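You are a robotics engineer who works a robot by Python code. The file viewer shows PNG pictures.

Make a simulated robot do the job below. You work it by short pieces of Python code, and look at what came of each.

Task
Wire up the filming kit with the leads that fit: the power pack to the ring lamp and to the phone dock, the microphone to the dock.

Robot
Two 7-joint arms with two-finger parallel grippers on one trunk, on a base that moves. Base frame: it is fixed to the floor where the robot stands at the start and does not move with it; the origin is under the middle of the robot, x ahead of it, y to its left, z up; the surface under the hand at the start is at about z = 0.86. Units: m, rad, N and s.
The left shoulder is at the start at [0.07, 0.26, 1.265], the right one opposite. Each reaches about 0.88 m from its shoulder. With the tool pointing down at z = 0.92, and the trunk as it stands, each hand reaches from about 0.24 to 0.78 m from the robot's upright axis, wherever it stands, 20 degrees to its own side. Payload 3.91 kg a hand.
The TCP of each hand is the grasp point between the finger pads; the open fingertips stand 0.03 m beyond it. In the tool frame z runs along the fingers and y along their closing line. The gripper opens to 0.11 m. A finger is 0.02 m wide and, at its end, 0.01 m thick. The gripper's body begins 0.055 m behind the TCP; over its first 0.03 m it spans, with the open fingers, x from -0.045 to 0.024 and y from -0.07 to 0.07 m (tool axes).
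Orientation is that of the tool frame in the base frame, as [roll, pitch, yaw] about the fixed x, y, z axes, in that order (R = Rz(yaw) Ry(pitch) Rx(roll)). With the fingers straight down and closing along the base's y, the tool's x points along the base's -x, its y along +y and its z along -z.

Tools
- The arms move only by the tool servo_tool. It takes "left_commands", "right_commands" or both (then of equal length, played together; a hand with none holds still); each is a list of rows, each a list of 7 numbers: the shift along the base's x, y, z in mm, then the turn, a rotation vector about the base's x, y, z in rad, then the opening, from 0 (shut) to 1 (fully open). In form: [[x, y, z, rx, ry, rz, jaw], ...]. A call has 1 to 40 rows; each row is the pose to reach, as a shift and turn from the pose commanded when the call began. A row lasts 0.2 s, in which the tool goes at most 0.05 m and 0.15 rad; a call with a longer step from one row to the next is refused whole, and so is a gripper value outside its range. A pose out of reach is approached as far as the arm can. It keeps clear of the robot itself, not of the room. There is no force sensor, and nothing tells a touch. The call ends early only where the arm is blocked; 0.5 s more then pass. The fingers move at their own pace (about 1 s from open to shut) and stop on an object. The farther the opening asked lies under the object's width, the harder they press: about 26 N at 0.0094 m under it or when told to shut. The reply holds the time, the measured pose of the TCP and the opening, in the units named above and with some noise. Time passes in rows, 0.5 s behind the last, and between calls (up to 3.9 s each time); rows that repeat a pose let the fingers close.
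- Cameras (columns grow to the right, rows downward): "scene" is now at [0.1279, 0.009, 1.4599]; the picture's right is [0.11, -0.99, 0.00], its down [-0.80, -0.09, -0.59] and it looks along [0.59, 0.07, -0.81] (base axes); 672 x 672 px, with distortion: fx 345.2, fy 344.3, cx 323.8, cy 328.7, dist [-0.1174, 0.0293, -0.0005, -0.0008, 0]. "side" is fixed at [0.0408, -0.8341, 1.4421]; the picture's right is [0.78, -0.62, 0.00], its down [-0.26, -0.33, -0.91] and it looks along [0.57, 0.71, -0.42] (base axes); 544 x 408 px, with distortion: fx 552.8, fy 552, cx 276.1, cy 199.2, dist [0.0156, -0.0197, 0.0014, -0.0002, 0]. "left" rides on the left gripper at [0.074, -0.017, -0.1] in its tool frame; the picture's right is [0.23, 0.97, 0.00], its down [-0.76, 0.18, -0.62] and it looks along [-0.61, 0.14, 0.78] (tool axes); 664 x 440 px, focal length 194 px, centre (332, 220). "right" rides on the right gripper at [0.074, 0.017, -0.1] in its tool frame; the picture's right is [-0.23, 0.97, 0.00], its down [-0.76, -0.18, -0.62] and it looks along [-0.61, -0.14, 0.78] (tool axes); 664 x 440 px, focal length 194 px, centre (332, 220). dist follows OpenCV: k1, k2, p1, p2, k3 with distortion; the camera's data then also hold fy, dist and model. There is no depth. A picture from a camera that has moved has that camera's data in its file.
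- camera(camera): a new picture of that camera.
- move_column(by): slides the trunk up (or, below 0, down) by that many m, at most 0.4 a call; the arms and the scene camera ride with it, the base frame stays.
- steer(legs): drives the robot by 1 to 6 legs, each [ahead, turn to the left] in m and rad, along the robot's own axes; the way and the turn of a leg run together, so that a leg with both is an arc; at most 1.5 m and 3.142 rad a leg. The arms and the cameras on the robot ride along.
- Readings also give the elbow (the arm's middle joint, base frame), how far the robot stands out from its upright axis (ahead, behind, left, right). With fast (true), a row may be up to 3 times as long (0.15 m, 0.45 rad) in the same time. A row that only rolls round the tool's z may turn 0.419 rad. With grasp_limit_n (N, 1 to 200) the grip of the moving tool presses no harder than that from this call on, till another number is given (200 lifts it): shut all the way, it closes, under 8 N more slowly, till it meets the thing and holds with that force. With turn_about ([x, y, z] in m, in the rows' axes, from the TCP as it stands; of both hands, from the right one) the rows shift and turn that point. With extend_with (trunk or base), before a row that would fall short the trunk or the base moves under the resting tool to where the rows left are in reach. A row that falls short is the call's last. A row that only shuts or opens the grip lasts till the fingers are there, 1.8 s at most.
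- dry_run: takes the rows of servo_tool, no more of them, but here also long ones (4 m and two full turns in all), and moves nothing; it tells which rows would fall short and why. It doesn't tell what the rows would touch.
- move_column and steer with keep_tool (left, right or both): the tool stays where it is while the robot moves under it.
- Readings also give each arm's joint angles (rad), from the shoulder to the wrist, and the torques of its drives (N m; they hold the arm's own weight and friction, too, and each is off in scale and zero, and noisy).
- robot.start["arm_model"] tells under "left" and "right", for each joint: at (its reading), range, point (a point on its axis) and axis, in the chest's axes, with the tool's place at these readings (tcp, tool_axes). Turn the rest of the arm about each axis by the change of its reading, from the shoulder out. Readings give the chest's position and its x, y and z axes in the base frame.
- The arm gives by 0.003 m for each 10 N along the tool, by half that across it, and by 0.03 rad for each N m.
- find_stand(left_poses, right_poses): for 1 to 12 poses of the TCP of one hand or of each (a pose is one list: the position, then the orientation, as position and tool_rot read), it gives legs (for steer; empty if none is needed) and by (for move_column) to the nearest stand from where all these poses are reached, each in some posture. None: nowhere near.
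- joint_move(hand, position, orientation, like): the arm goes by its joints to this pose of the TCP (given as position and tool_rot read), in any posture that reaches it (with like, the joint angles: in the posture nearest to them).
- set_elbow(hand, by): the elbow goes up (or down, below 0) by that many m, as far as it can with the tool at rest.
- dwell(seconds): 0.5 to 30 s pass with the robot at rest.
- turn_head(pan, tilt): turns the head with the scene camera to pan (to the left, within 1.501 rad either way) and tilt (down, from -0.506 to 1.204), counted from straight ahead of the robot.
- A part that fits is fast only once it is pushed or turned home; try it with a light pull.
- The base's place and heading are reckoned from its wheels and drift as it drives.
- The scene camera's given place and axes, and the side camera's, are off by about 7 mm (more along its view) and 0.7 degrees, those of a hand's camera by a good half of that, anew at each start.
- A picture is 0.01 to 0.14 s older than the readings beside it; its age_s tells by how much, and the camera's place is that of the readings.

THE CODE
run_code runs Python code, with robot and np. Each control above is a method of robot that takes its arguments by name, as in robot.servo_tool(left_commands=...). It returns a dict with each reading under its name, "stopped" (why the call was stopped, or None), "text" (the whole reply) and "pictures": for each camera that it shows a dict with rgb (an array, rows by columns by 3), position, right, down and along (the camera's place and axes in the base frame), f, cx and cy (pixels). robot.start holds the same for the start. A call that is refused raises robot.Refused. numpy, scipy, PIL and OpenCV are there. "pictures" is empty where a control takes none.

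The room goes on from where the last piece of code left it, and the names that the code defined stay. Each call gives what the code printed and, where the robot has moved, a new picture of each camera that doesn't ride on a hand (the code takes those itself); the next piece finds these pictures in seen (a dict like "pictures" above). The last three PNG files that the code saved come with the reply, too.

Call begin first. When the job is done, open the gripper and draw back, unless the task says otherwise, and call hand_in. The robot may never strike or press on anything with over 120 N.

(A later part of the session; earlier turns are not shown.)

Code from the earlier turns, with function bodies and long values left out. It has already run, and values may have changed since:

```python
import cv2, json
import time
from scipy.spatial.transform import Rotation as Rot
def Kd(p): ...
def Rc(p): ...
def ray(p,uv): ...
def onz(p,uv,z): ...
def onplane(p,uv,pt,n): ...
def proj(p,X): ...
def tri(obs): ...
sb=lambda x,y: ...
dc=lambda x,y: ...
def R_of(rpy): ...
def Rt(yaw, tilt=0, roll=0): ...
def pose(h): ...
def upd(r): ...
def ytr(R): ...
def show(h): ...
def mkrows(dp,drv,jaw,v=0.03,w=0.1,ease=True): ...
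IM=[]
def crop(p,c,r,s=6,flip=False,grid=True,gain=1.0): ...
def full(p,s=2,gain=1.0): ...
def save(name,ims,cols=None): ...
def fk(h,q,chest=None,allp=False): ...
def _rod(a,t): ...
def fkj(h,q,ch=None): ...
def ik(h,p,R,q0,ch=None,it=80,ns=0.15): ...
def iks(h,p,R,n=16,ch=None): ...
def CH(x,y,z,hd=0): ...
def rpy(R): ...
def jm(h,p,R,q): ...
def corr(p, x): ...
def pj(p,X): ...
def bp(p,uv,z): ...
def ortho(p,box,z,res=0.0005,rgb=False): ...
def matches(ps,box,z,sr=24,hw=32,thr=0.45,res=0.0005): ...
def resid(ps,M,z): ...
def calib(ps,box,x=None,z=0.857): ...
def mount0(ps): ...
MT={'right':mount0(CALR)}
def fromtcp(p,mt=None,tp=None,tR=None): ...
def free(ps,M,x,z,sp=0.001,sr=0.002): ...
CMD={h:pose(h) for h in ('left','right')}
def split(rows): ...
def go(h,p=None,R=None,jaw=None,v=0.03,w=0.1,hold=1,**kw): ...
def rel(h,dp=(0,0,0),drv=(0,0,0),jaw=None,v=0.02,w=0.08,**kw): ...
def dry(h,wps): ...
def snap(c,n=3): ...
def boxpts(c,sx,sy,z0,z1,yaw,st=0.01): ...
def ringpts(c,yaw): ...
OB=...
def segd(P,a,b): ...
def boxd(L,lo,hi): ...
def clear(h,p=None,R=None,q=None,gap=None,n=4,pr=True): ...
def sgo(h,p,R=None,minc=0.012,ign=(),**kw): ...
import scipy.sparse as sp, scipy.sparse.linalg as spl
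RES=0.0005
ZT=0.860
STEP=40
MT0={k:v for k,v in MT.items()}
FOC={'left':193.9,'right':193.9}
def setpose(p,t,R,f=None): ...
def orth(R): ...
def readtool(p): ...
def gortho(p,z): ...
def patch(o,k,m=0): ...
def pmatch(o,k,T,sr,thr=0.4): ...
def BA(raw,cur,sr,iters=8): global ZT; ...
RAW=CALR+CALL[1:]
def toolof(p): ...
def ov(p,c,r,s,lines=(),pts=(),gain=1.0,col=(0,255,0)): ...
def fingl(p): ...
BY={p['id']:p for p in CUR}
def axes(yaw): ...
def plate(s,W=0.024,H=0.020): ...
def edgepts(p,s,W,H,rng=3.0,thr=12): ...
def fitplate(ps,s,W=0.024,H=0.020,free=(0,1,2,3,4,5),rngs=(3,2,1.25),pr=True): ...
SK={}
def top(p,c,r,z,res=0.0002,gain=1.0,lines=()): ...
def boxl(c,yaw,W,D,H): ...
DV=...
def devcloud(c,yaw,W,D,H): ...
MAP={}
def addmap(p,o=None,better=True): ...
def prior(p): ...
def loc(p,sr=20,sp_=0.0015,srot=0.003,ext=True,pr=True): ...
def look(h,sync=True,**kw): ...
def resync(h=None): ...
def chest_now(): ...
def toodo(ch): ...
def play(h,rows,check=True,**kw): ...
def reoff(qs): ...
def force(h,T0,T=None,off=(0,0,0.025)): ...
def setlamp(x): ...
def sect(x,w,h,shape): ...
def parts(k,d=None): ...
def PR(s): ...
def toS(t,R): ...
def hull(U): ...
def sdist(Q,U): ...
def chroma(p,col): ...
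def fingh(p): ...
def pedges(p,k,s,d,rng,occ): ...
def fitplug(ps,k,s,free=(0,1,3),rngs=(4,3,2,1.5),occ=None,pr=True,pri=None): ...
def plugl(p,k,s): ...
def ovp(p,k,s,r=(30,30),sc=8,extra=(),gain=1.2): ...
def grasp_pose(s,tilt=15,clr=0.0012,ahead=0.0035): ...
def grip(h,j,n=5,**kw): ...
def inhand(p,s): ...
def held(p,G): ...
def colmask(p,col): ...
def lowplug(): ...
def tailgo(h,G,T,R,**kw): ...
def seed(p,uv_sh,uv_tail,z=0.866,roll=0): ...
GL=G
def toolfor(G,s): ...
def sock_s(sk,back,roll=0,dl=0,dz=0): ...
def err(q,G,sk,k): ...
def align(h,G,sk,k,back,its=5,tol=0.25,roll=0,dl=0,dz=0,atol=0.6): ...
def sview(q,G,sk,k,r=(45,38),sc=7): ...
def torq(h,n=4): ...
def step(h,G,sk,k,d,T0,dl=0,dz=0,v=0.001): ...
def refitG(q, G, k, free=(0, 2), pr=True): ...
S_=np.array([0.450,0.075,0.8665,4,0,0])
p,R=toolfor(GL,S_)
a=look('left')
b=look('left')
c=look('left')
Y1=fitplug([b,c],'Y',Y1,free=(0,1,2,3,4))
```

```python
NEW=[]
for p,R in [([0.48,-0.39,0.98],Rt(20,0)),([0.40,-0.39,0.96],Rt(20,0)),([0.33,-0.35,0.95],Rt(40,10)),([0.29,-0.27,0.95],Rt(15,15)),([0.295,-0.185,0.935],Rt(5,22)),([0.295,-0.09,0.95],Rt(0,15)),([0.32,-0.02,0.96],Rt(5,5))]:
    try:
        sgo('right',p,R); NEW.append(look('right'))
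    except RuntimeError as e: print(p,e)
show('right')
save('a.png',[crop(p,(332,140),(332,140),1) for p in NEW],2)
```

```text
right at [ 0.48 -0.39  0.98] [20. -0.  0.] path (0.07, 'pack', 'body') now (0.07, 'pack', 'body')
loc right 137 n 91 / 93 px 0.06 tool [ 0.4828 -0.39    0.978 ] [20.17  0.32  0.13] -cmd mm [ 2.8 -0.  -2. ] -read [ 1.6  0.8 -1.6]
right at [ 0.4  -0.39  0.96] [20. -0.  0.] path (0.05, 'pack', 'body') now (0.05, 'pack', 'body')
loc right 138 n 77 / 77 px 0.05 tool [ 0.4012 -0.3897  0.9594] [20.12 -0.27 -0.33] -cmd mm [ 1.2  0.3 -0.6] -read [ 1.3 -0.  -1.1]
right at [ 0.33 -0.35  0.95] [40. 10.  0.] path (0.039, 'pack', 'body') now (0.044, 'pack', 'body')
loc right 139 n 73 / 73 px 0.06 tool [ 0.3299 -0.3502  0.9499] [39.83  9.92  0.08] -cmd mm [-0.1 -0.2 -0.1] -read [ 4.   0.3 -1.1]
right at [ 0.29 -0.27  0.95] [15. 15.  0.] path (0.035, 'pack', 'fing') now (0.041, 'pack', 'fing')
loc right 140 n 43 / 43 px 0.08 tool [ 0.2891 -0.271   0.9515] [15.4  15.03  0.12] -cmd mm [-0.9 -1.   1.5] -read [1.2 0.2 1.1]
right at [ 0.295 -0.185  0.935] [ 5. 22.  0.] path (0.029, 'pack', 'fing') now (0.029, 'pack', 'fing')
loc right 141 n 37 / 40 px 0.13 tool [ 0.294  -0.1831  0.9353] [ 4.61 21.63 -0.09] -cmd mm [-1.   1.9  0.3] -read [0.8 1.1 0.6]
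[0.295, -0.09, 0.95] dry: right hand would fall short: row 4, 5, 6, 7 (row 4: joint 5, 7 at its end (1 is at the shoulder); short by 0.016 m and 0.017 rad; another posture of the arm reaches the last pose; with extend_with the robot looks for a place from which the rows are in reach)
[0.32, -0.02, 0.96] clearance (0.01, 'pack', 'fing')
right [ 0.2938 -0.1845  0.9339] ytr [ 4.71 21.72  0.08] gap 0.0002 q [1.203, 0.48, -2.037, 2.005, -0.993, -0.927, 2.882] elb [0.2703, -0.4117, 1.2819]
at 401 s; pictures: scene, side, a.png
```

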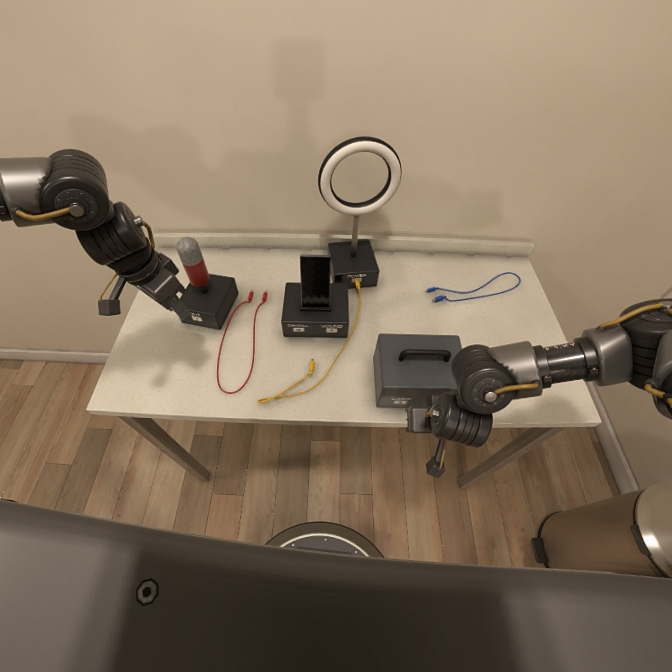

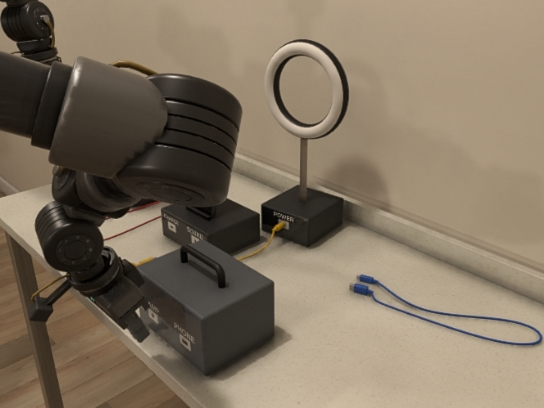

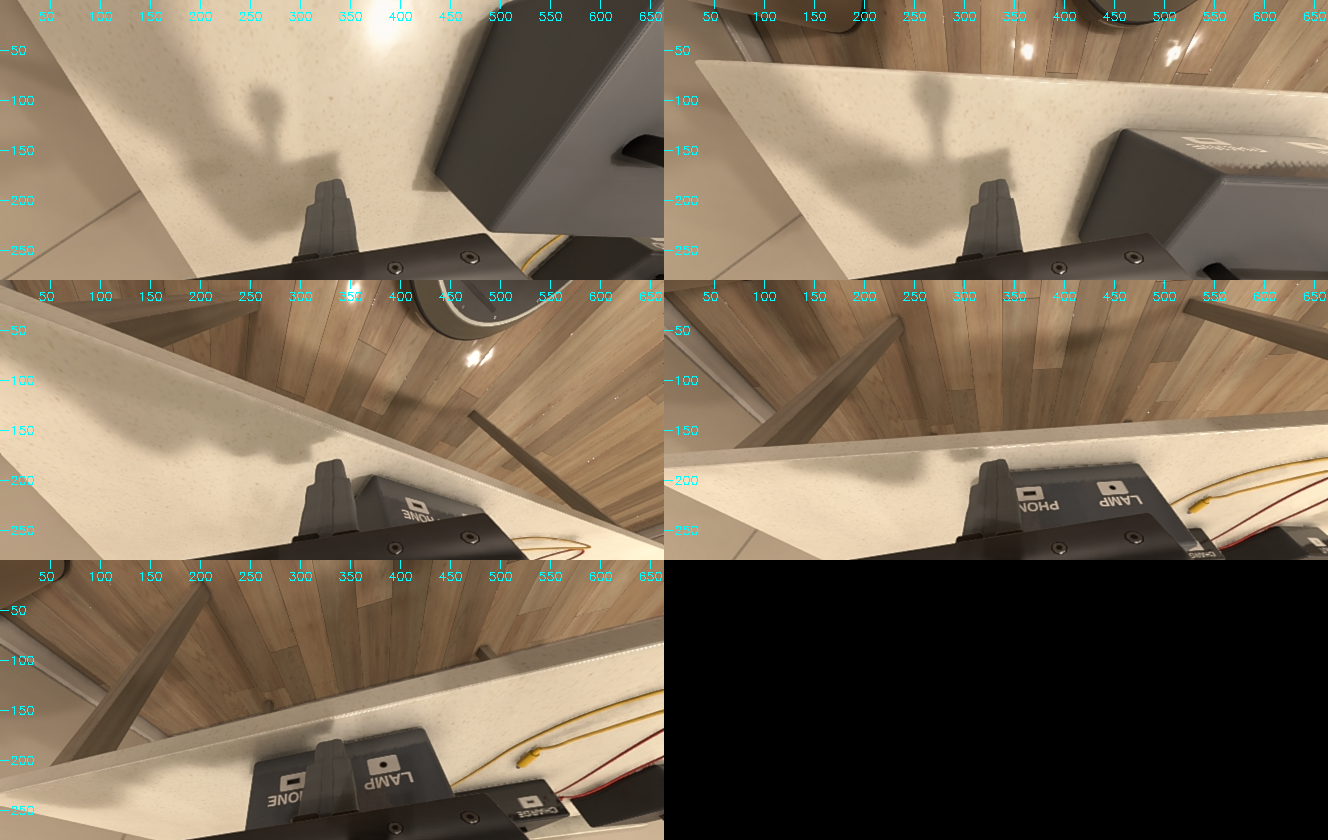

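```python
X1=tri([(BY[140],(448.5,207.5)),(BY[141],(384,204.5)),(BY[132],(150,198))]);X2=tri([(BY[140],(366,213)),(BY[141],(293.5,221.5)),(BY[139],(417,228)),(BY[132],(82,215))]);print(X1,X2)
SK['LAMP']=fitplate([BY[i] for i in(140,141,132)],[*X1[0],4.7],0.028,0.018,free=(0,1,2,3))
SK['PHONE']=fitplate([BY[i] for i in(139,140,141,132,138)],[*X2[0],4.7],0.028,0.018,free=(0,1,2,3))
yw=np.degrees(np.arctan2(-(SK['LAMP'][0]-SK['PHONE'][0]),SK['LAMP'][1]-SK['PHONE'][1]));print(yw)
DV['pack']=[(SK['LAMP'][:2]+SK['PHONE'][:2])/2,yw,0.19,0.14,0.11]
save('a.png',[ov(BY[i],(332,140),(332,140),2,boxl(*DV['pack']),gain=1.3) for i in(137,138,132)],1)
save('b.png',[ov(BY[i],pj(BY[i],SK[k][:3])[0][0],(30,24),8,[plate(SK[k],0.028,0.018)],[SK[k][:3]]) for k,ids in(('LAMP',(140,141,132)),('PHONE',(139,140,141))) for i in ids],3)
```

```text
(array([ 0.3443, -0.137 ,  0.9005]), [array([ 0.8, -0.1]), array([-0.8, -0.1]), array([0.4, 0.4])]) (array([ 0.3517, -0.2273,  0.9006]), [array([-0.1,  0.6]), array([-1. ,  0.2]), array([ 1.6, -1.7]), array([2.1, 1.5])])
[ 0.3447 -0.1374  0.9     3.9965  0.028   0.018 ] [(54, 0.29), (63, 0.14), (54, 0.08)]
[ 0.3518 -0.2292  0.8999  4.2036  0.028   0.018 ] [(46, 0.15), (50, 0.24), (47, 0.21), (53, 0.29), (76, 0.12)]
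4.439021435601757
at 401 s; pictures: a.png, b.png
```

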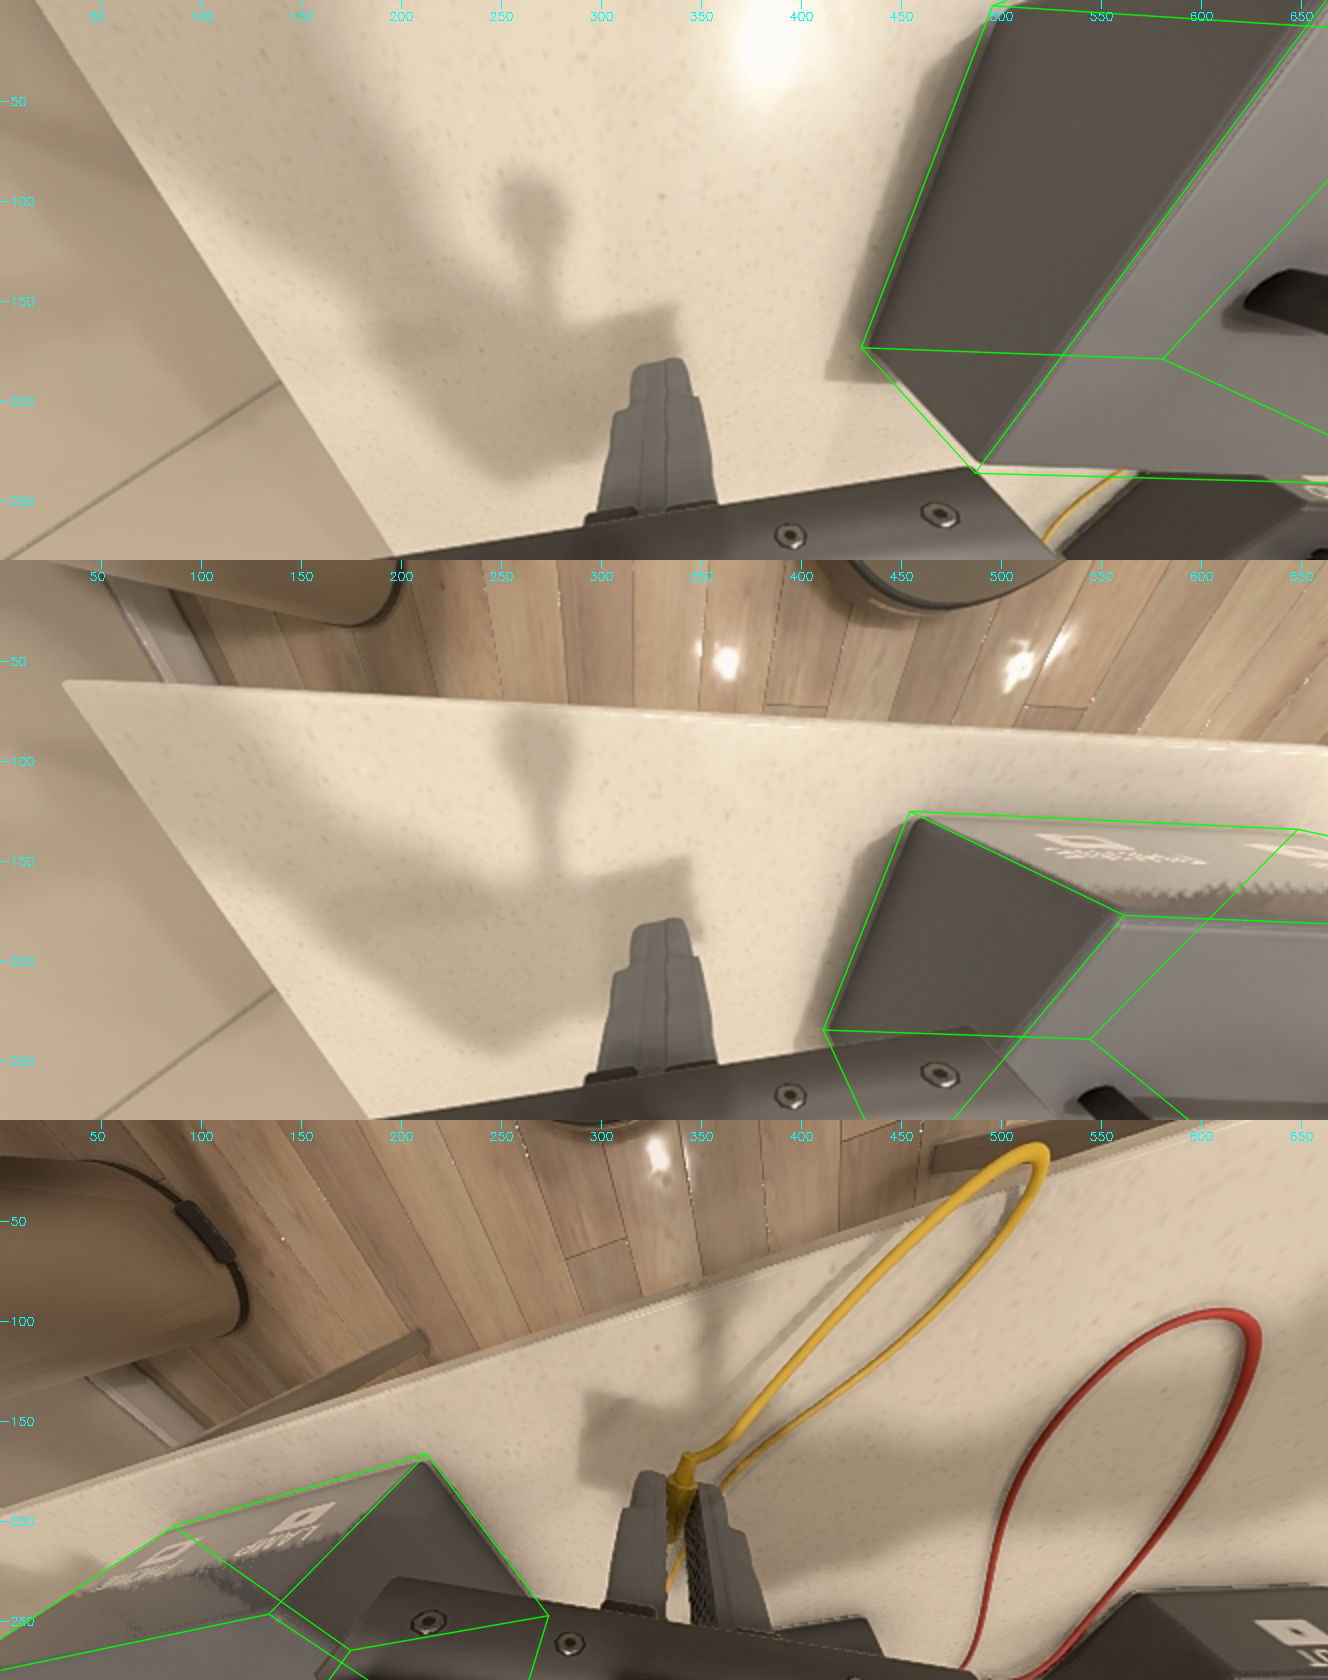

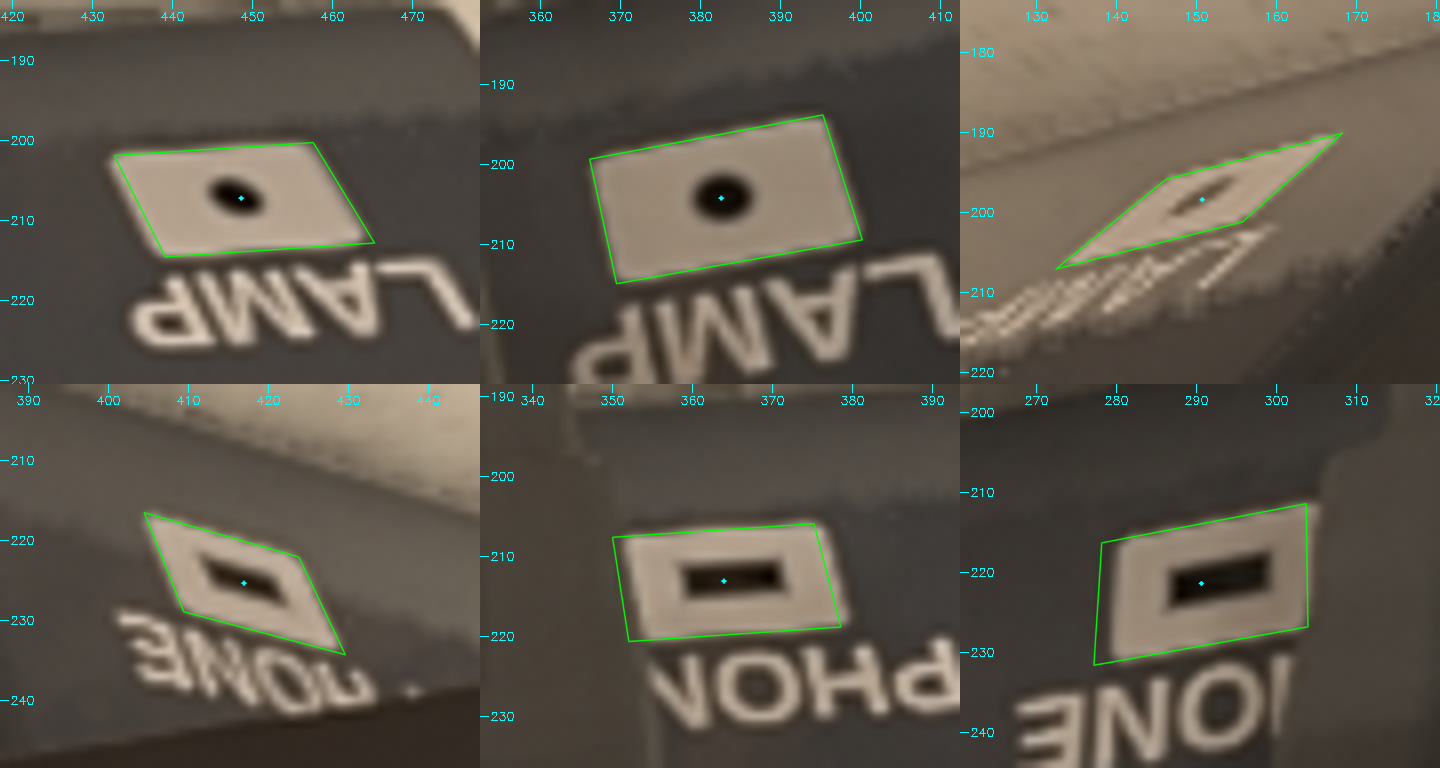

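```python
def BA(raw,cur,sr,iters=8,pw=None):
    global ZT
    O=[gortho(p,ZT) for p in cur];ref={}
    for i,o in enumerate(O):
        for k,s in o['cells'].items():
            if k not in ref or s<ref[k][0]: ref[k]=(s,i)
    obs=[];L=[]
    for k,(s,i) in ref.items():
        T=patch(O[i],k);ob=[]
        for j,o in enumerate(O):
            if j!=i and k in o['cells']:
                m=pmatch(o,k,T,sr)
                if m is not None: ob.append((len(L),j,*pj(cur[j],[*m,ZT])[0][0]))
        if ob:
            X=np.array(k)*STEP*RES;obs+=ob+[(len(L),i,*pj(cur[i],[*X,ZT])[0][0])];L.append(X)
    obs=np.array(obs);li=obs[:,0].astype(int);ii=obs[:,1].astype(int);L=np.array(L);n=len(cur)
    ci=np.array([0 if p['cam']=='left' else 1 for p in cur]);names=['left','right']
    RT=[readtool(p) for p in raw];tp=np.array([a for a,b in RT]);tR=Rot.from_matrix([b for a,b in RT])
    T0=np.array([p['position'] for p in cur]);Rr=Rot.from_matrix([Rc(p) for p in cur])
    def f(v):
        d=v[:6*n].reshape(n,6);g=v[6*n:6*n+15];X=np.c_[L+v[6*n+15:].reshape(-1,2),np.full(len(L),ZT+g[14])]
        t=T0+d[:,:3];R=Rot.from_rotvec(d[:,3:])*Rr;Rm=R.as_matrix();G=g[:14].reshape(2,7)
        fo=(np.array([FOC[a] for a in names])*(1+G[:,6]))[ci]
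        c=np.einsum('nij,ni->nj',Rm[ii],X[li]-t[ii]);uv=c[:,:2]/c[:,2:]*fo[ii,None]+[332,220]
        mt=np.array([MT[a][0] for a in names])+G[:,:3];mR=Rot.from_rotvec(G[:,3:6])*Rot.from_matrix([MT[a][1] for a in names])
        Rt_=R*mR[ci].inv();pt=t-Rt_.apply(mt[ci])
        pr=np.c_[(pt-tp)/0.0007,(Rt_*tR.inv()).as_rotvec()/0.0015]*pw
        m0=np.r_[((mt-[MT0[a][0] for a in names])/0.004).ravel(),((mR*Rot.from_matrix([MT0[a][1] for a in names]).inv()).as_rotvec()/0.007).ravel()]
        return np.r_[((uv-obs[:,2:])/0.15).ravel(),pr.ravel(),m0],(t,Rm,mt,mR,fo,pr,X)
    N=6*n+15+2*len(L);v=np.zeros(N);no=2*len(obs)
    for it in range(iters):
        r,_=f(v);rows=[];cols=[];vals=[];e=1e-6
        for a in range(6):
            w=v.copy();w[a:6*n:6]+=e;d=(f(w)[0]-r)/e
            rows+=[np.arange(no+6*n)];cols+=[np.r_[np.repeat(ii,2),np.repeat(np.arange(n),6)]*6+a];vals+=[d[:no+6*n]]
        for a in range(15):
            w=v.copy();w[6*n+a]+=e;d=(f(w)[0]-r)/e;nz=np.nonzero(d)[0];rows+=[nz];cols+=[np.full(len(nz),6*n+a)];vals+=[d[nz]]
        for a in range(2):
            w=v.copy();w[6*n+15+a::2]+=e;d=(f(w)[0]-r)/e;rows+=[np.arange(no)];cols+=[6*n+15+2*np.repeat(li,2)+a];vals+=[d[:no]]
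        J=sp.csr_matrix((np.concatenate(vals),(np.concatenate(rows),np.concatenate(cols))),shape=(len(r),N))
        rn=np.linalg.norm(r[:no].reshape(-1,2),axis=1);sc=max(1.5,np.median(rn)*2)*(3 if it<2 else 1)
        W=np.r_[np.repeat(1/(1+(rn/sc)**2),2),np.ones(len(r)-no)]
        H=(J.T@sp.diags(W)@J+sp.eye(N)*1e-2).tocsc();v-=spl.spsolve(H,J.T@(W*r))
    r,(t,Rm,mt,mR,fo,pr,X)=f(v);G=v[6*n:6*n+14].reshape(2,7);ZT=X[0,2]
    for a,nm in enumerate(names): MT[nm]=(mt[a],mR[a].as_matrix());FOC[nm]*=1+G[a,6]
    print('obs',len(obs),'med px',np.median(np.linalg.norm(r[:no].reshape(-1,2),axis=1))*.15,'ZT',ZT,FOC,'prior rms',pr.std(0),[ (MT[a][0]-MT0[a][0])*1000 for a in names],[Rot.from_matrix(MT[a][1]@MT0[a][1].T).as_rotvec()*1000 for a in names])
    return [setpose(p,t[i],Rm[i]) for i,p in enumerate(cur)],pr,np.bincount(ii,minlength=n)
KF=[p['id'] for p in RAW]+[26,27,28,29,30,31,32,54,55,56,57,58,64,68,85,86,87,88,89,90,91,94,106,127,128,129,130,132,133,135,136,137,138,139,140,141]
t0=time.time();cur=[BY[i] for i in KF];raw=[IM[i] for i in KF]
pw=np.array([[1]*6 if i<=27 else [.3,.3,.7,.6,.6,.3] for i in KF])
cur,pr,cnt=BA(raw,cur,8,pw=pw);cur,pr,cnt=BA(raw,cur,5,pw=pw);print(time.time()-t0)
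print([(i,tuple(((c['position']-BY[i]['position'])*1000).round(1).tolist())) for i,c in zip(KF,cur)][::4])
MAP.clear()
for i,c in zip(KF,cur): c['T']=toolof(c);c.setdefault('gap',0.11);BY[i]=c;addmap(c)
for k,ids in {'LAMP':(140,141,132),'PHONE':(139,140,141,132,138),'OUT':[19,20,22,129],'CHARGE':[18,19,23],'SOUND':[18,23]}.items():
    SK[k]=fitplate([BY[i] for i in ids],SK[k],0.028,0.018,free=(0,1,2,3))
```

```text
obs 5977 med px 0.040217452463541185 ZT 0.8595498204982321 {'left': np.float64(194.4119007226244), 'right': np.float64(194.55002513899765)} prior rms [0.4498 0.4928 0.4965 0.5129 0.4071 0.4199] [array([ 1.258 , -5.2366, -3.9784]), array([-0.0549,  1.0601, -0.3484])] [array([ -3.1388,  -4.999 , -10.6031]), array([-0.387 ,  1.5515,  3.826 ])]
obs 5979 med px 0.039940655896915325 ZT 0.859546262254476 {'left': np.float64(194.4105398130824), 'right': np.float64(194.54670393856046)} prior rms [0.4493 0.4917 0.4973 0.514  0.4096 0.4208] [array([ 1.2571, -5.22  , -3.9681]), array([-0.0582,  1.0655, -0.357 ])] [array([ -3.1229,  -4.9859, -10.5907]), array([-0.3846,  1.5759,  3.8561])]
111.66686797142029
[(1, (-0.0, 0.4, 0.2)), (5, (0.0, 0.3, 0.1)), (9, (-0.0, 0.1, 0.4)), (16, (0.1, 0.1, 0.2)), (20, (0.0, 0.5, 0.0)), (24, (-0.1, -0.1, -0.0)), (29, (-0.6, 0.5, 0.8)), (54, (0.1, 0.7, -0.2)), (58, (-0.4, 0.1, 0.8)), (86, (-0.0, 0.7, -0.0)), (90, (-0.0, 0.2, -0.1)), (127, (0.2, 0.6, -0.0)), (132, (-0.4, 0.0, -0.1)), (137, (-0.2, 0.1, 0.9)), (141, (-0.5, -0.2, -0.5))]
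[ 0.3447 -0.1374  0.8996  4.2407  0.028   0.018 ] [(54, 0.2), (63, 0.18), (54, 0.1)]
[ 0.3513 -0.2276  0.8996  4.2182  0.028   0.018 ] [(45, 0.21), (53, 0.24), (55, 0.2), (53, 0.15), (76, 0.14)]
[ 0.5279  0.3895  0.8997 -6.557   0.028   0.018 ] [(51, 0.17), (50, 0.12), (110, 0.09), (63, 0.1)]
[0.5205 0.1158 0.8994 5.4649 0.028  0.018 ] [(60, 0.17), (84, 0.12), (52, 0.14)]
[0.5272 0.0322 0.8995 4.7643 0.028  0.018 ] [(74, 0.1), (69, 0.1)]
at 401 s; pictures: none, as the robot has not moved
```

```python
DV['pack']=[(SK['LAMP'][:2]+SK['PHONE'][:2])/2,4.2,0.186,0.14,0.11];OB['pack']=devcloud(*DV['pack'])
cp_=np.r_[DV['pack'][0],0]+axes(4.2)[0]*0.07;OB['handle']=boxpts(cp_,0.018,0.11,0.97,1.015,4.2)
def pick(h,k,s,tilt=15,jaw=0.25,clr=0.0015,ahead=0.004,views=(),free=(0,1,3),minc=0.01,zmode=None):
    p,R=grasp_pose(s,tilt,clr,ahead)
    sgo(h,p+[0,0,0.04],R,jaw=jaw,minc=minc); a=look(h); s=fitplug([a]+list(views),k,s,free=free)
    p,R=grasp_pose(s,tilt,clr,ahead)
    sgo(h,p+[0,0,0.008],R,v=0.01,minc=minc); b=look(h); s=fitplug([a,b],k,s,free=free)
    p,R=grasp_pose(s,tilt,clr,ahead)
    go(h,p,R,v=0.004); c=look(h,sync=False)
    grip(h,0.0); d=look(h,sync=False)
    s2=fitplug([d],k,s,free=(0,1,3)); G=inhand(d,s2)
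    print('G',(G[0]*1000).round(1),'plug-tool yaw',round(s2[3]-ytr(d['T'][1])[0],1))
    return G,s2,[ovp(c,k,s,(40,35),6),ovp(d,k,s2,(40,35),6)]
look('right')
sgo('right',[0.29,-0.185,1.06],Rt(15,12))
print(dry('right',[([0.38,0.0,1.06],Rt(15,12)),(grasp_pose(Y1,13)[0]+[0,0,0.04],Rt(2.4,13)),grasp_pose(Y1,13)]))
sgo('right',[0.38,0.02,1.05],Rt(15,12)); v1=look('right'); show('right')
Y1=fitplug([v1,BY[135],BY[136]],'Y',Y1,free=(0,1,2,3))
GR,s2,ims=pick('right','Y',Y1,13,views=[v1]); show('right')
save('a.png',ims)
```

```text
loc right 142 n 37 / 37 px 0.06 tool [ 0.2936 -0.1834  0.9347] [ 4.61 21.73 -0.01] -cmd mm [-0.4 -0.2 -0.6] -read [0.5 0.9 0. ]
right at [ 0.29  -0.185  1.06 ] [15. 12.  0.] path (0.034, 'pack', 'fing') now (0.074, 'pack', 'fing')
every row is in reach
right at [0.38 0.02 1.05] [15. 12.  0.] path (0.053, 'pack', 'fing') now (0.101, 'pack', 'fing')
loc right 143 n 75 / 80 px 0.05 tool [0.3799 0.0197 1.0497] [14.8  12.27  0.09] -cmd mm [-0.1 -0.3 -0.3] -read [0.4 0.1 1.1]
right [0.38   0.0207 1.0481] ytr [14.96 12.26  0.15] gap 0.0002 q [1.496, -0.033, -1.85, 1.566, -1.241, -0.283, 2.901] elb [0.3257, -0.2204, 1.3755]
Y [ 0.4493  0.0737  0.8658  2.3726 -0.3598  0.    ] [26.  11.3 11.3 10. ] [(57, 0.17), (90, 0.09), (73, 0.07)]
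right at [0.4288 0.0728 0.9325] [ 2.37 13.    0.  ] path (0.076, 'dock', 'fing') now (0.076, 'dock', 'fing')
loc right 144 n 97 / 99 px 0.06 tool [0.4288 0.0733 0.9328] [ 2.69 13.02 -0.33] -cmd mm [-0.   0.4  0.3] -read [0.9 1.3 0.1]
Y [ 0.4493  0.0737  0.8658  2.1922 -0.3598  0.    ] [26.  11.3 11.3 10. ] [(94, 0.16), (57, 0.18)]
right at [0.4288 0.0729 0.9005] [ 2.19 13.    0.  ] path (0.064, 'dock', 'body') now (0.064, 'dock', 'body')
loc right 145 n 83 / 87 px 0.07 tool [0.4286 0.072  0.8999] [ 2.19 13.04  0.21] -cmd mm [-0.2 -1.  -0.6] -read [ 0.2  0.5 -0.2]
Y [ 0.4493  0.0738  0.8658  2.38   -0.3598  0.    ] [26.  11.3 11.3 10. ] [(94, 0.15), (97, 0.14)]
loc right 146 n 84 / 84 px 0.08 tool [0.4292 0.0729 0.8933] [ 2.17 13.07  0.23] -cmd mm [ 0.3 -0.1  0.7] -read [ 0.5 -0.2  0.1]
right gap 0.0111
loc right 147 n 86 / 86 px 0.08 tool [0.4295 0.0733 0.8929] [ 2.17 13.05  0.23] -cmd mm [0.7 0.3 0.4] -read [ 0.6 -0.2  0. ]
Y [ 0.4491  0.0747  0.8658  1.7907 -0.3598  0.    ] [26.  11.3 11.3 10. ] [(22, 0.14)]
G [-13.    0.6  30.8] plug-tool yaw -0.4
right [0.4279 0.0746 0.8925] ytr [ 2.34 13.01  0.31] gap 0.0111 q [1.115, -0.33, -1.883, 0.627, -0.993, -0.312, 2.496] elb [0.2606, -0.1102, 1.2547]
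at 413 s; pictures: scene, side, a.png
```

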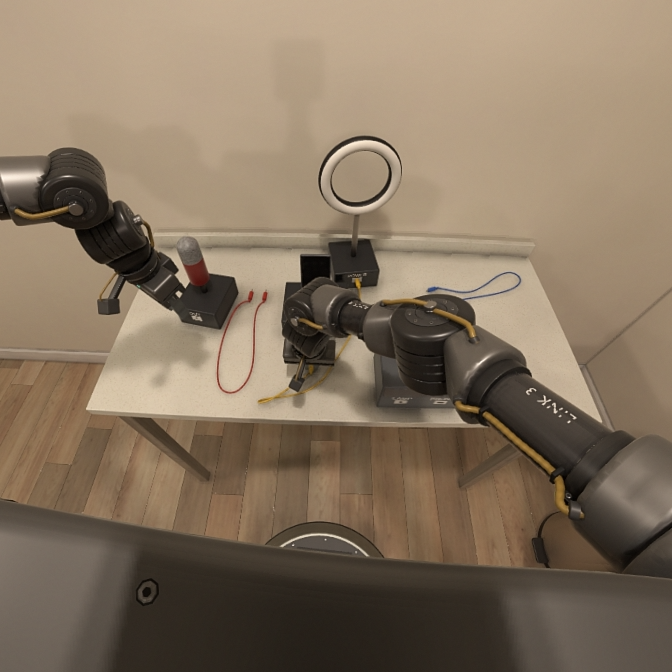

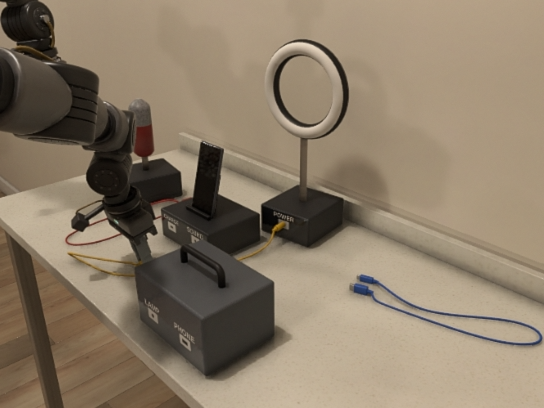

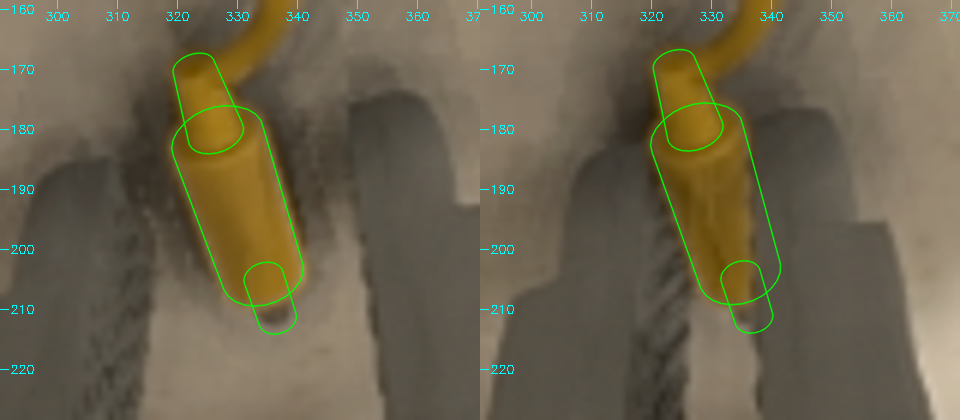

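```python
sk=SK['LAMP']
sgo('right',CMD['right'][0]+[0,0,0.06],v=0.012)
sgo('right',[0.31,0.0,0.96],Rt(18,13),v=0.015)
sgo('right',[0.28,-0.13,0.945],Rt(10,13),v=0.015); q0=look('right'); show('right')
G2=refitG(q0,GR,'Y',(0,1))
x=fitplate([q0],sk,0.028,0.018,free=(1,2))
print(dry('right',[toolfor(GR,sock_s(sk,0.02)),toolfor(GR,sock_s(sk,0.01)),toolfor(GR,sock_s(sk,-0.012))]))
sgo('right',*toolfor(GR,sock_s(sk,0.022)),v=0.008); clear('right');show('right')
q=align('right',GR,sk,'Y',0.0125,its=6,tol=0.35)
x=fitplate([q],SK['PHONE'],0.028,0.018,free=(1,2));print(x[:3]-SK['PHONE'][:3])
save('a.png',[sview(q0,GR,sk,'Y'),sview(q,GR,sk,'Y')]);save('b.png',crop(q,(332,140),(332,140),2))
```

```text
right at [0.4288 0.0729 0.9525] [ 2.38 13.    0.  ] path (0.071, 'dock', 'body') now (0.076, 'dock', 'fing')
right at [0.31 0.   0.96] [18. 13.  0.] path (0.046, 'pack', 'body') now (0.047, 'pack', 'body')
right at [ 0.28  -0.13   0.945] [10. 13.  0.] path (0.027, 'pack', 'fing') now (0.041, 'pack', 'body')
loc right 148 n 41 / 41 px 0.06 tool [ 0.2802 -0.1304  0.9461] [ 9.94 12.92  0.18] -cmd mm [ 0.2 -0.4  1.1] -read [1.  0.5 0.6]
right [ 0.2797 -0.1298  0.9453] ytr [10.07 12.83  0.31] gap 0.0107 q [1.147, 0.365, -1.827, 1.958, -1.283, -0.742, 2.948] elb [0.2801, -0.3683, 1.2576]
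  in-hand shift [-0.04  0.09  0.  ] [0. 0. 0.] 18 0.13
[ 0.3447 -0.1382  0.8998  4.2407  0.028   0.018 ] [(24, 0.18)]
every row is in reach
right at [ 0.3031 -0.1413  0.9266] [ 4.62 13.41  0.23] path (0.018, 'pack', 'body') now (0.018, 'pack', 'body')
clear right [(0.018, 'pack', 'body'), (0.068, 'handle', 'body'), (0.215, 'dock', 'body'), (0.272, 'phone', 'body')]
right [ 0.3023 -0.1412  0.9267] ytr [ 4.54 13.29  0.14] gap 0.0107 q [1.126, 0.384, -1.833, 1.845, -1.192, -0.737, 2.889] elb [0.2744, -0.377, 1.2553]
 n 53 tip [-12.75   0.16  -0.58] sh [-21.75   0.19  -0.57] ang [-0.19 -0.07 -0.25]
 n 56 tip [-3.14  0.45 -0.21] sh [-12.14   0.41  -0.2 ] ang [ 0.26 -0.1   0.25]
 n 55 tip [-2.98  0.06  0.49] sh [-11.98   0.1    0.5 ] ang [-0.27 -0.08 -0.29]
 n 55 tip [-3.97  0.27 -0.49] sh [-12.97   0.23  -0.55] ang [0.25 0.42 0.2 ]
 n 55 tip [-3.8   0.13  0.17] sh [-12.8    0.17   0.19] ang [-0.25 -0.13  0.21]
[ 0.3513 -0.2271  0.8997  4.2182  0.028   0.018 ] [(61, 0.17)]
[0.     0.0005 0.0001]
at 428 s; pictures: scene, side, a.png, b.png
```

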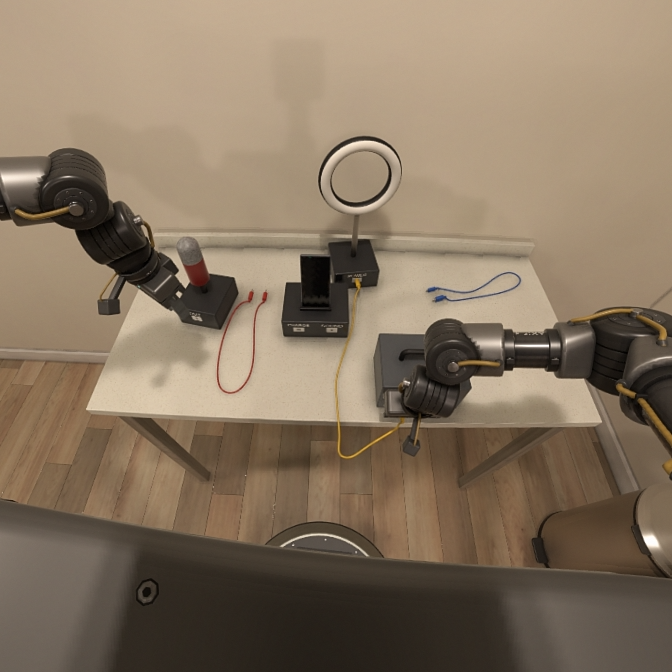

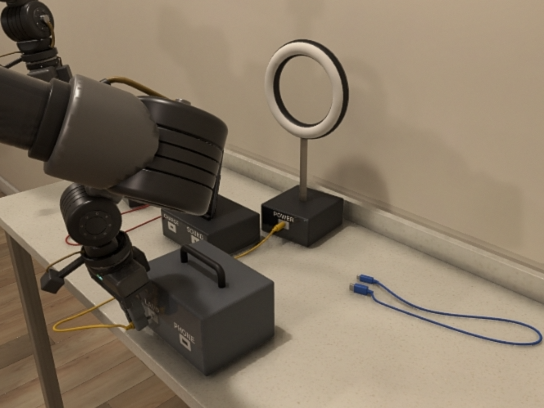

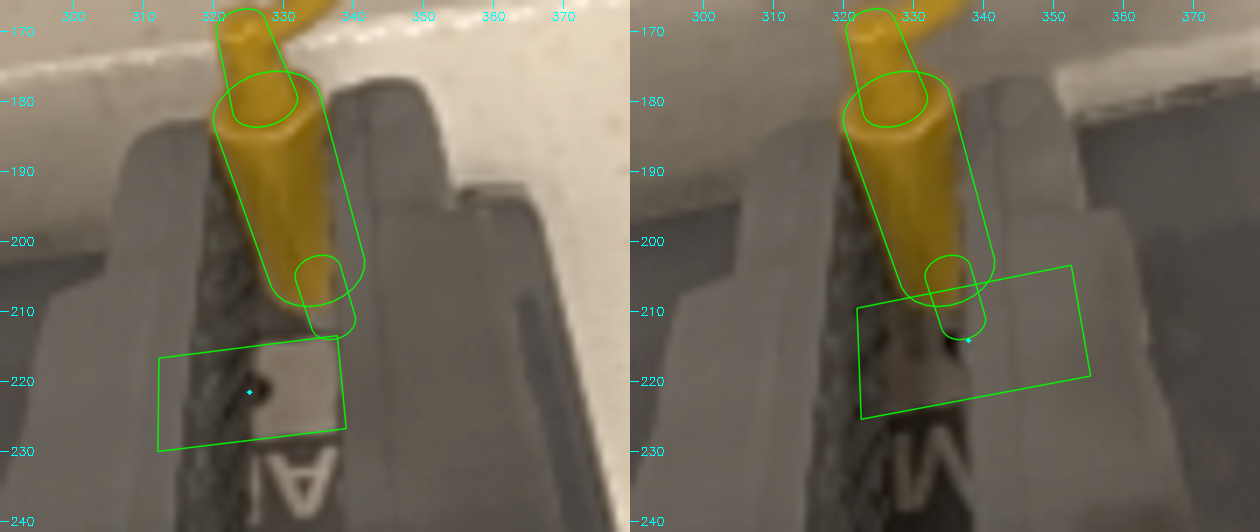

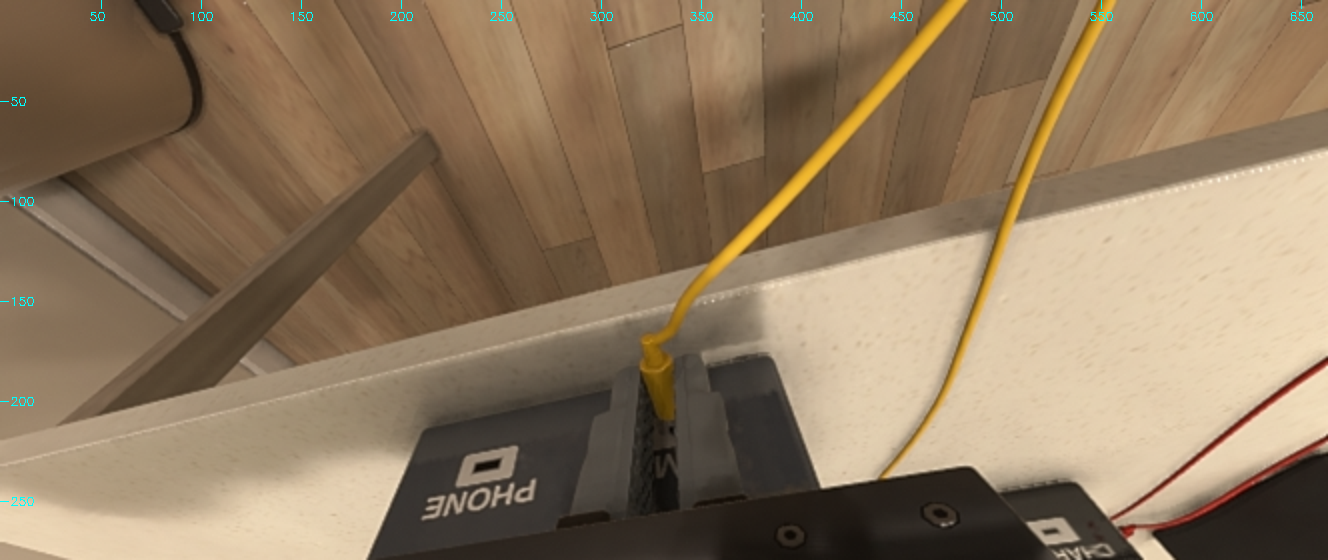

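```python
def insert(h,G,sk,k,ref,nmax=14,fmax=12.5,st=0.002):
    # ref: a plate to watch for sliding
    T0=torq(h);q=look(h,sync=False,pr=False);n_=axes(sk[3])[0]
    x0=fitplate([q],ref,0.028,0.018,free=(0,1) if ref is not sk else (0,),pr=False);last=None
    for i in range(nmax):
        q,e,F=step(h,G,sk,k,st,T0)
        x=fitplate([q],x0,0.028,0.018,free=(0,1) if ref is not sk else (0,),pr=False);mv=(x[:3]-x0[:3])@n_*1000
        if abs(mv)>0.35: print('   device moved %.2f'%mv)
        if F[0]>fmax or mv>1.0: break
    refitG(q,G,k,(0,1));return q,e,T0
q,e,T0=insert('right',GR,sk,'Y',SK['PHONE'])
save('a.png',[sview(q,GR,sk,'Y')])
```

```text
tip [-1.52 -0.64  0.79] sh -10.52 cmd tip [-1.8   0.13  0.17] ang [-0.2 -0.1  0.2] F [ 0.4  0.4 -1.3] n 56
 tip [-0.18  0.08 -0.  ] sh -9.18 cmd tip [0.2  0.13 0.17] ang [-0.2 -0.2  0.2] F [ 0.6 -0.5 -0.2] n 57
 tip [ 1.36  0.07 -0.05] sh -7.64 cmd tip [2.2  0.13 0.17] ang [-0.1 -0.2  0.3] F [ 2.3 -1.8 -1.2] n 56
 tip [ 2.54  0.08 -0.07] sh -6.46 cmd tip [4.2  0.13 0.17] ang [-0.2 -0.3  0.2] F [ 4.2 -0.7 -0.4] n 56
 tip [ 3.77  0.07 -0.05] sh -5.23 cmd tip [6.2  0.13 0.17] ang [-0.1 -0.4  0.2] F [ 6.5 -0.7 -0.7] n 57
 tip [ 4.5   0.09 -0.06] sh -4.50 cmd tip [8.2  0.13 0.17] ang [-0.1 -0.7  0.2] F [ 9.  -0.4 -3.4] n 56
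 tip [ 5.17  0.1  -0.08] sh -3.83 cmd tip [10.2   0.13  0.17] ang [-0.1 -0.7  0.2] F [ 9.9 -0.1 -1. ] n 56
 tip [ 8.83  0.09 -0.07] sh -0.17 cmd tip [12.2   0.13  0.17] ang [-0.2 -0.6  0.2] F [ 7.9 -0.3 -0.8] n 56
 tip [ 9.36  0.09 -0.08] sh 0.36 cmd tip [14.2   0.13  0.17] ang [-0.2 -0.7  0.2] F [10.1 -0.3 -1.2] n 57
 tip [ 9.38  0.09 -0.1 ] sh 0.38 cmd tip [16.2   0.13  0.17] ang [-0.1 -0.9  0.1] F [13.9 -0.2 -0.6] n 57
  in-hand shift [-0.27  0.06  0.  ] [0. 0. 0.] 19 0.15
at 447 s; pictures: scene, side, a.png
```

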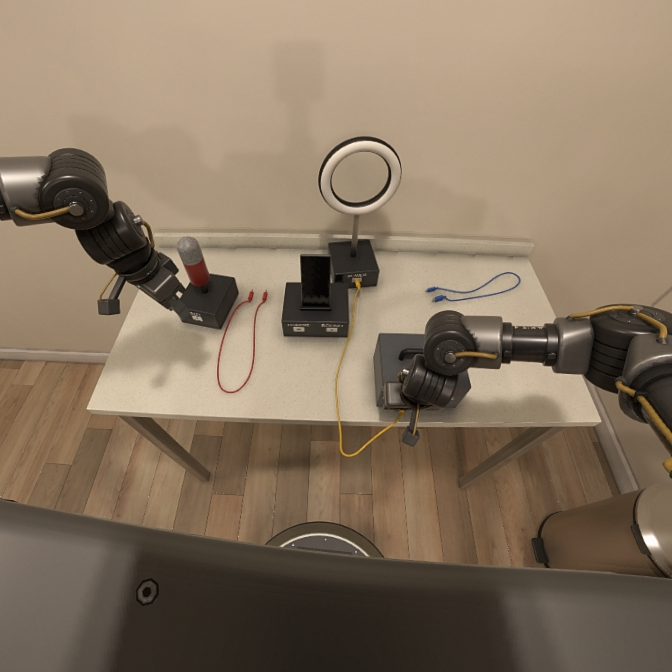

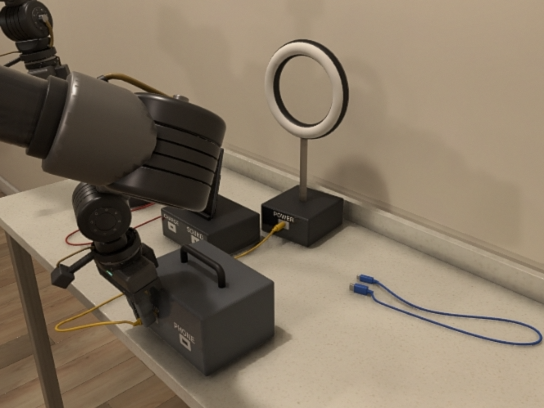

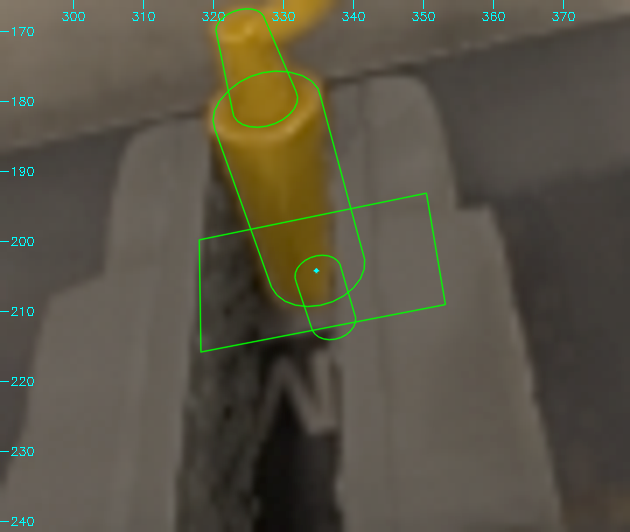

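```python
def finish(h,G,sk,k,q,T0,open_=0.22):
    e=err(q,G,sk,k);ec=err(CMD[h],G,sk,k);lag=(ec[0][0]-e[0][0])/1000
    q1,e1,F=step(h,G,sk,k,-lag,T0,v=0.002)
    q2,e2,F=step(h,G,sk,k,-0.002,T0)
    print('pull moved it by %.2f mm'%(e2[1][0]-e1[1][0]))
    q3,e3,F=step(h,G,sk,k,0.002,T0)
    s=held(q3,G)
    if abs(e2[1][0]-e1[1][0])>0.5: raise RuntimeError('not fast')
    grip(h,open_,4); a=look(h)
    rel(h,[0,0,0.045],v=0.01); b=look(h)
    return s,a,b
s,a,b=finish('right',GR,sk,'Y',q,T0)
sgo('right',[0.29,-0.21,0.96],Rt(30,15),jaw=0.6); c=look('right')
s=fitplug([b,c],'Y',s,free=(0,1,2,3,4)); print(np.array(axes(sk[3]))@(s[:3]-sk[:3])*1000)
save('a.png',[crop(z,pj(z,s[:3])[0][0],(45,40),6,gain=1.3) for z in(a,b,c)])
```

```text
tip [ 9.39  0.09 -0.05] sh 0.39 cmd tip [9.38 0.13 0.17] ang [-0.2 -0.5  0.2] F [ 4.  -0.3 -0.1] n 57
 tip [ 9.33  0.09 -0.01] sh 0.33 cmd tip [7.38 0.13 0.17] ang [-0.3  0.1  0.2] F [-3.6  0.2 -0.3] n 57
pull moved it by -0.06 mm
 tip [ 9.34  0.11 -0.02] sh 0.34 cmd tip [9.38 0.13 0.17] ang [-0.2 -0.2  0.2] F [0.9 0.2 1.7] n 56
right gap 0.0245
loc right 168 n 58 / 58 px 0.06 tool [ 0.3261 -0.139   0.9267] [ 4.37 13.19 -0.07] -cmd mm [ 0.6  0.5 -0.1] -read [ 0.4  1.3 -0. ]
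loc right 169 n 57 / 57 px 0.06 tool [ 0.3256 -0.1395  0.9722] [ 4.32 13.2  -0.04] -cmd mm [-0.4 -0.4  0.5] -read [0.1 0.9 0.2]
Traceback (most recent call last):
  File "code73", line 14, in <module>
    sgo('right',[0.29,-0.21,0.96],Rt(30,15),jaw=0.6); c=look('right')
    ~~~^^^^^^^^^^^^^^^^^^^^^^^^^^^^^^^^^^^^^^^^^^^^^
  File "code19", line 11, in sgo
    if worst[0]<minc: raise RuntimeError('clearance '+str(worst))
                      ^^^^^^^^^^^^^^^^^^^^^^^^^^^^^^^^^^^^^^^^^^^
RuntimeError: clearance (0.008, 'pack', 'fing')
at 456 s; pictures: scene, side
```

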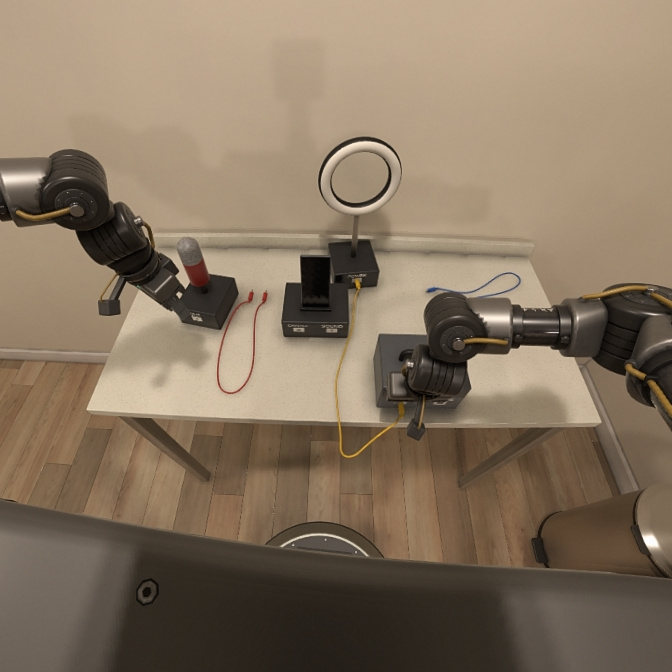

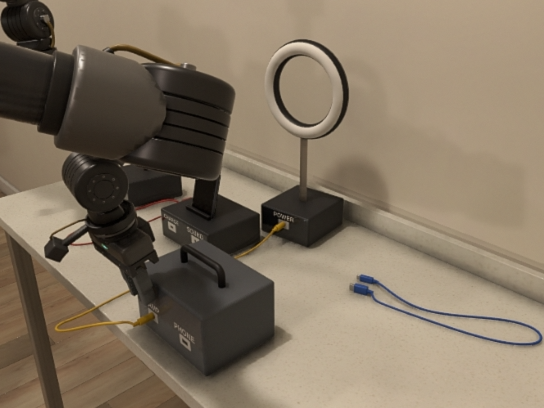

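```python
sgo('right',[0.295,-0.145,0.975],Rt(10,14),minc=0.005)
sgo('right',[0.29,-0.21,0.96],Rt(30,15),jaw=0.6); c=look('right')
s=fitplug([b,c],'Y',s,free=(0,1,2,3,4)); print(np.array(axes(sk[3]))@(s[:3]-sk[:3])*1000)
sgo('right',[0.315,-0.235,0.91],Rt(4,35),jaw=0.6); d=loc(snap('right',8))
def face(p,sk,r=(0.022,0.014),res=0.00007,gain=1.5):
    n_,l_,u_=axes(sk[3]);A,B=np.meshgrid(np.arange(r[0],-r[0],-res),np.arange(r[1],-r[1],-res))
    uv=pj(p,sk[:3]+A.reshape(-1,1)*l_+B.reshape(-1,1)*u_)[0].astype(np.float32)
    a=cv2.remap(p['rgb'],uv[:,0].reshape(A.shape),uv[:,1].reshape(A.shape),cv2.INTER_CUBIC);return (255*(a/255.)**(1/gain)).astype(np.uint8)
save('a.png',[crop(c,pj(c,s[:3])[0][0],(45,28),7,gain=1.3),face(d,SK['PHONE'],gain=2),face(BY[141],SK['PHONE'],gain=2),face(BY[23],SK['CHARGE'],gain=2)],2)
```

```text
right at [ 0.295 -0.145  0.975] [10. 14.  0.] path (0.016, 'pack', 'fing') now (0.029, 'pack', 'fing')
right at [ 0.29 -0.21  0.96] [30. 15.  0.] path (0.021, 'pack', 'fing') now (0.021, 'pack', 'fing')
loc right 170 n 39 / 39 px 0.07 tool [ 0.2901 -0.2103  0.9597] [30.18 14.98  0.19] -cmd mm [ 0.1 -0.3 -0.3] -read [ 0.7 -0.4  0.7]
Y [ 0.3451 -0.1373  0.8993  4.0609 -1.0746  0.2019] [26.  11.3 11.3 10. ] [(93, 0.09), (35, 0.17)]
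[ 0.4408  0.1527 -0.3129]
Traceback (most recent call last):
  File "code74", line 5, in <module>
    sgo('right',[0.315,-0.235,0.91],Rt(4,35),jaw=0.6); d=loc(snap('right',8))
    ~~~^^^^^^^^^^^^^^^^^^^^^^^^^^^^^^^^^^^^^^^^^^^^^^
  File "code19", line 11, in sgo
    if worst[0]<minc: raise RuntimeError('clearance '+str(worst))
                      ^^^^^^^^^^^^^^^^^^^^^^^^^^^^^^^^^^^^^^^^^^^
RuntimeError: clearance (0.011, 'pack', 'fing')
at 458 s; pictures: scene, side
```

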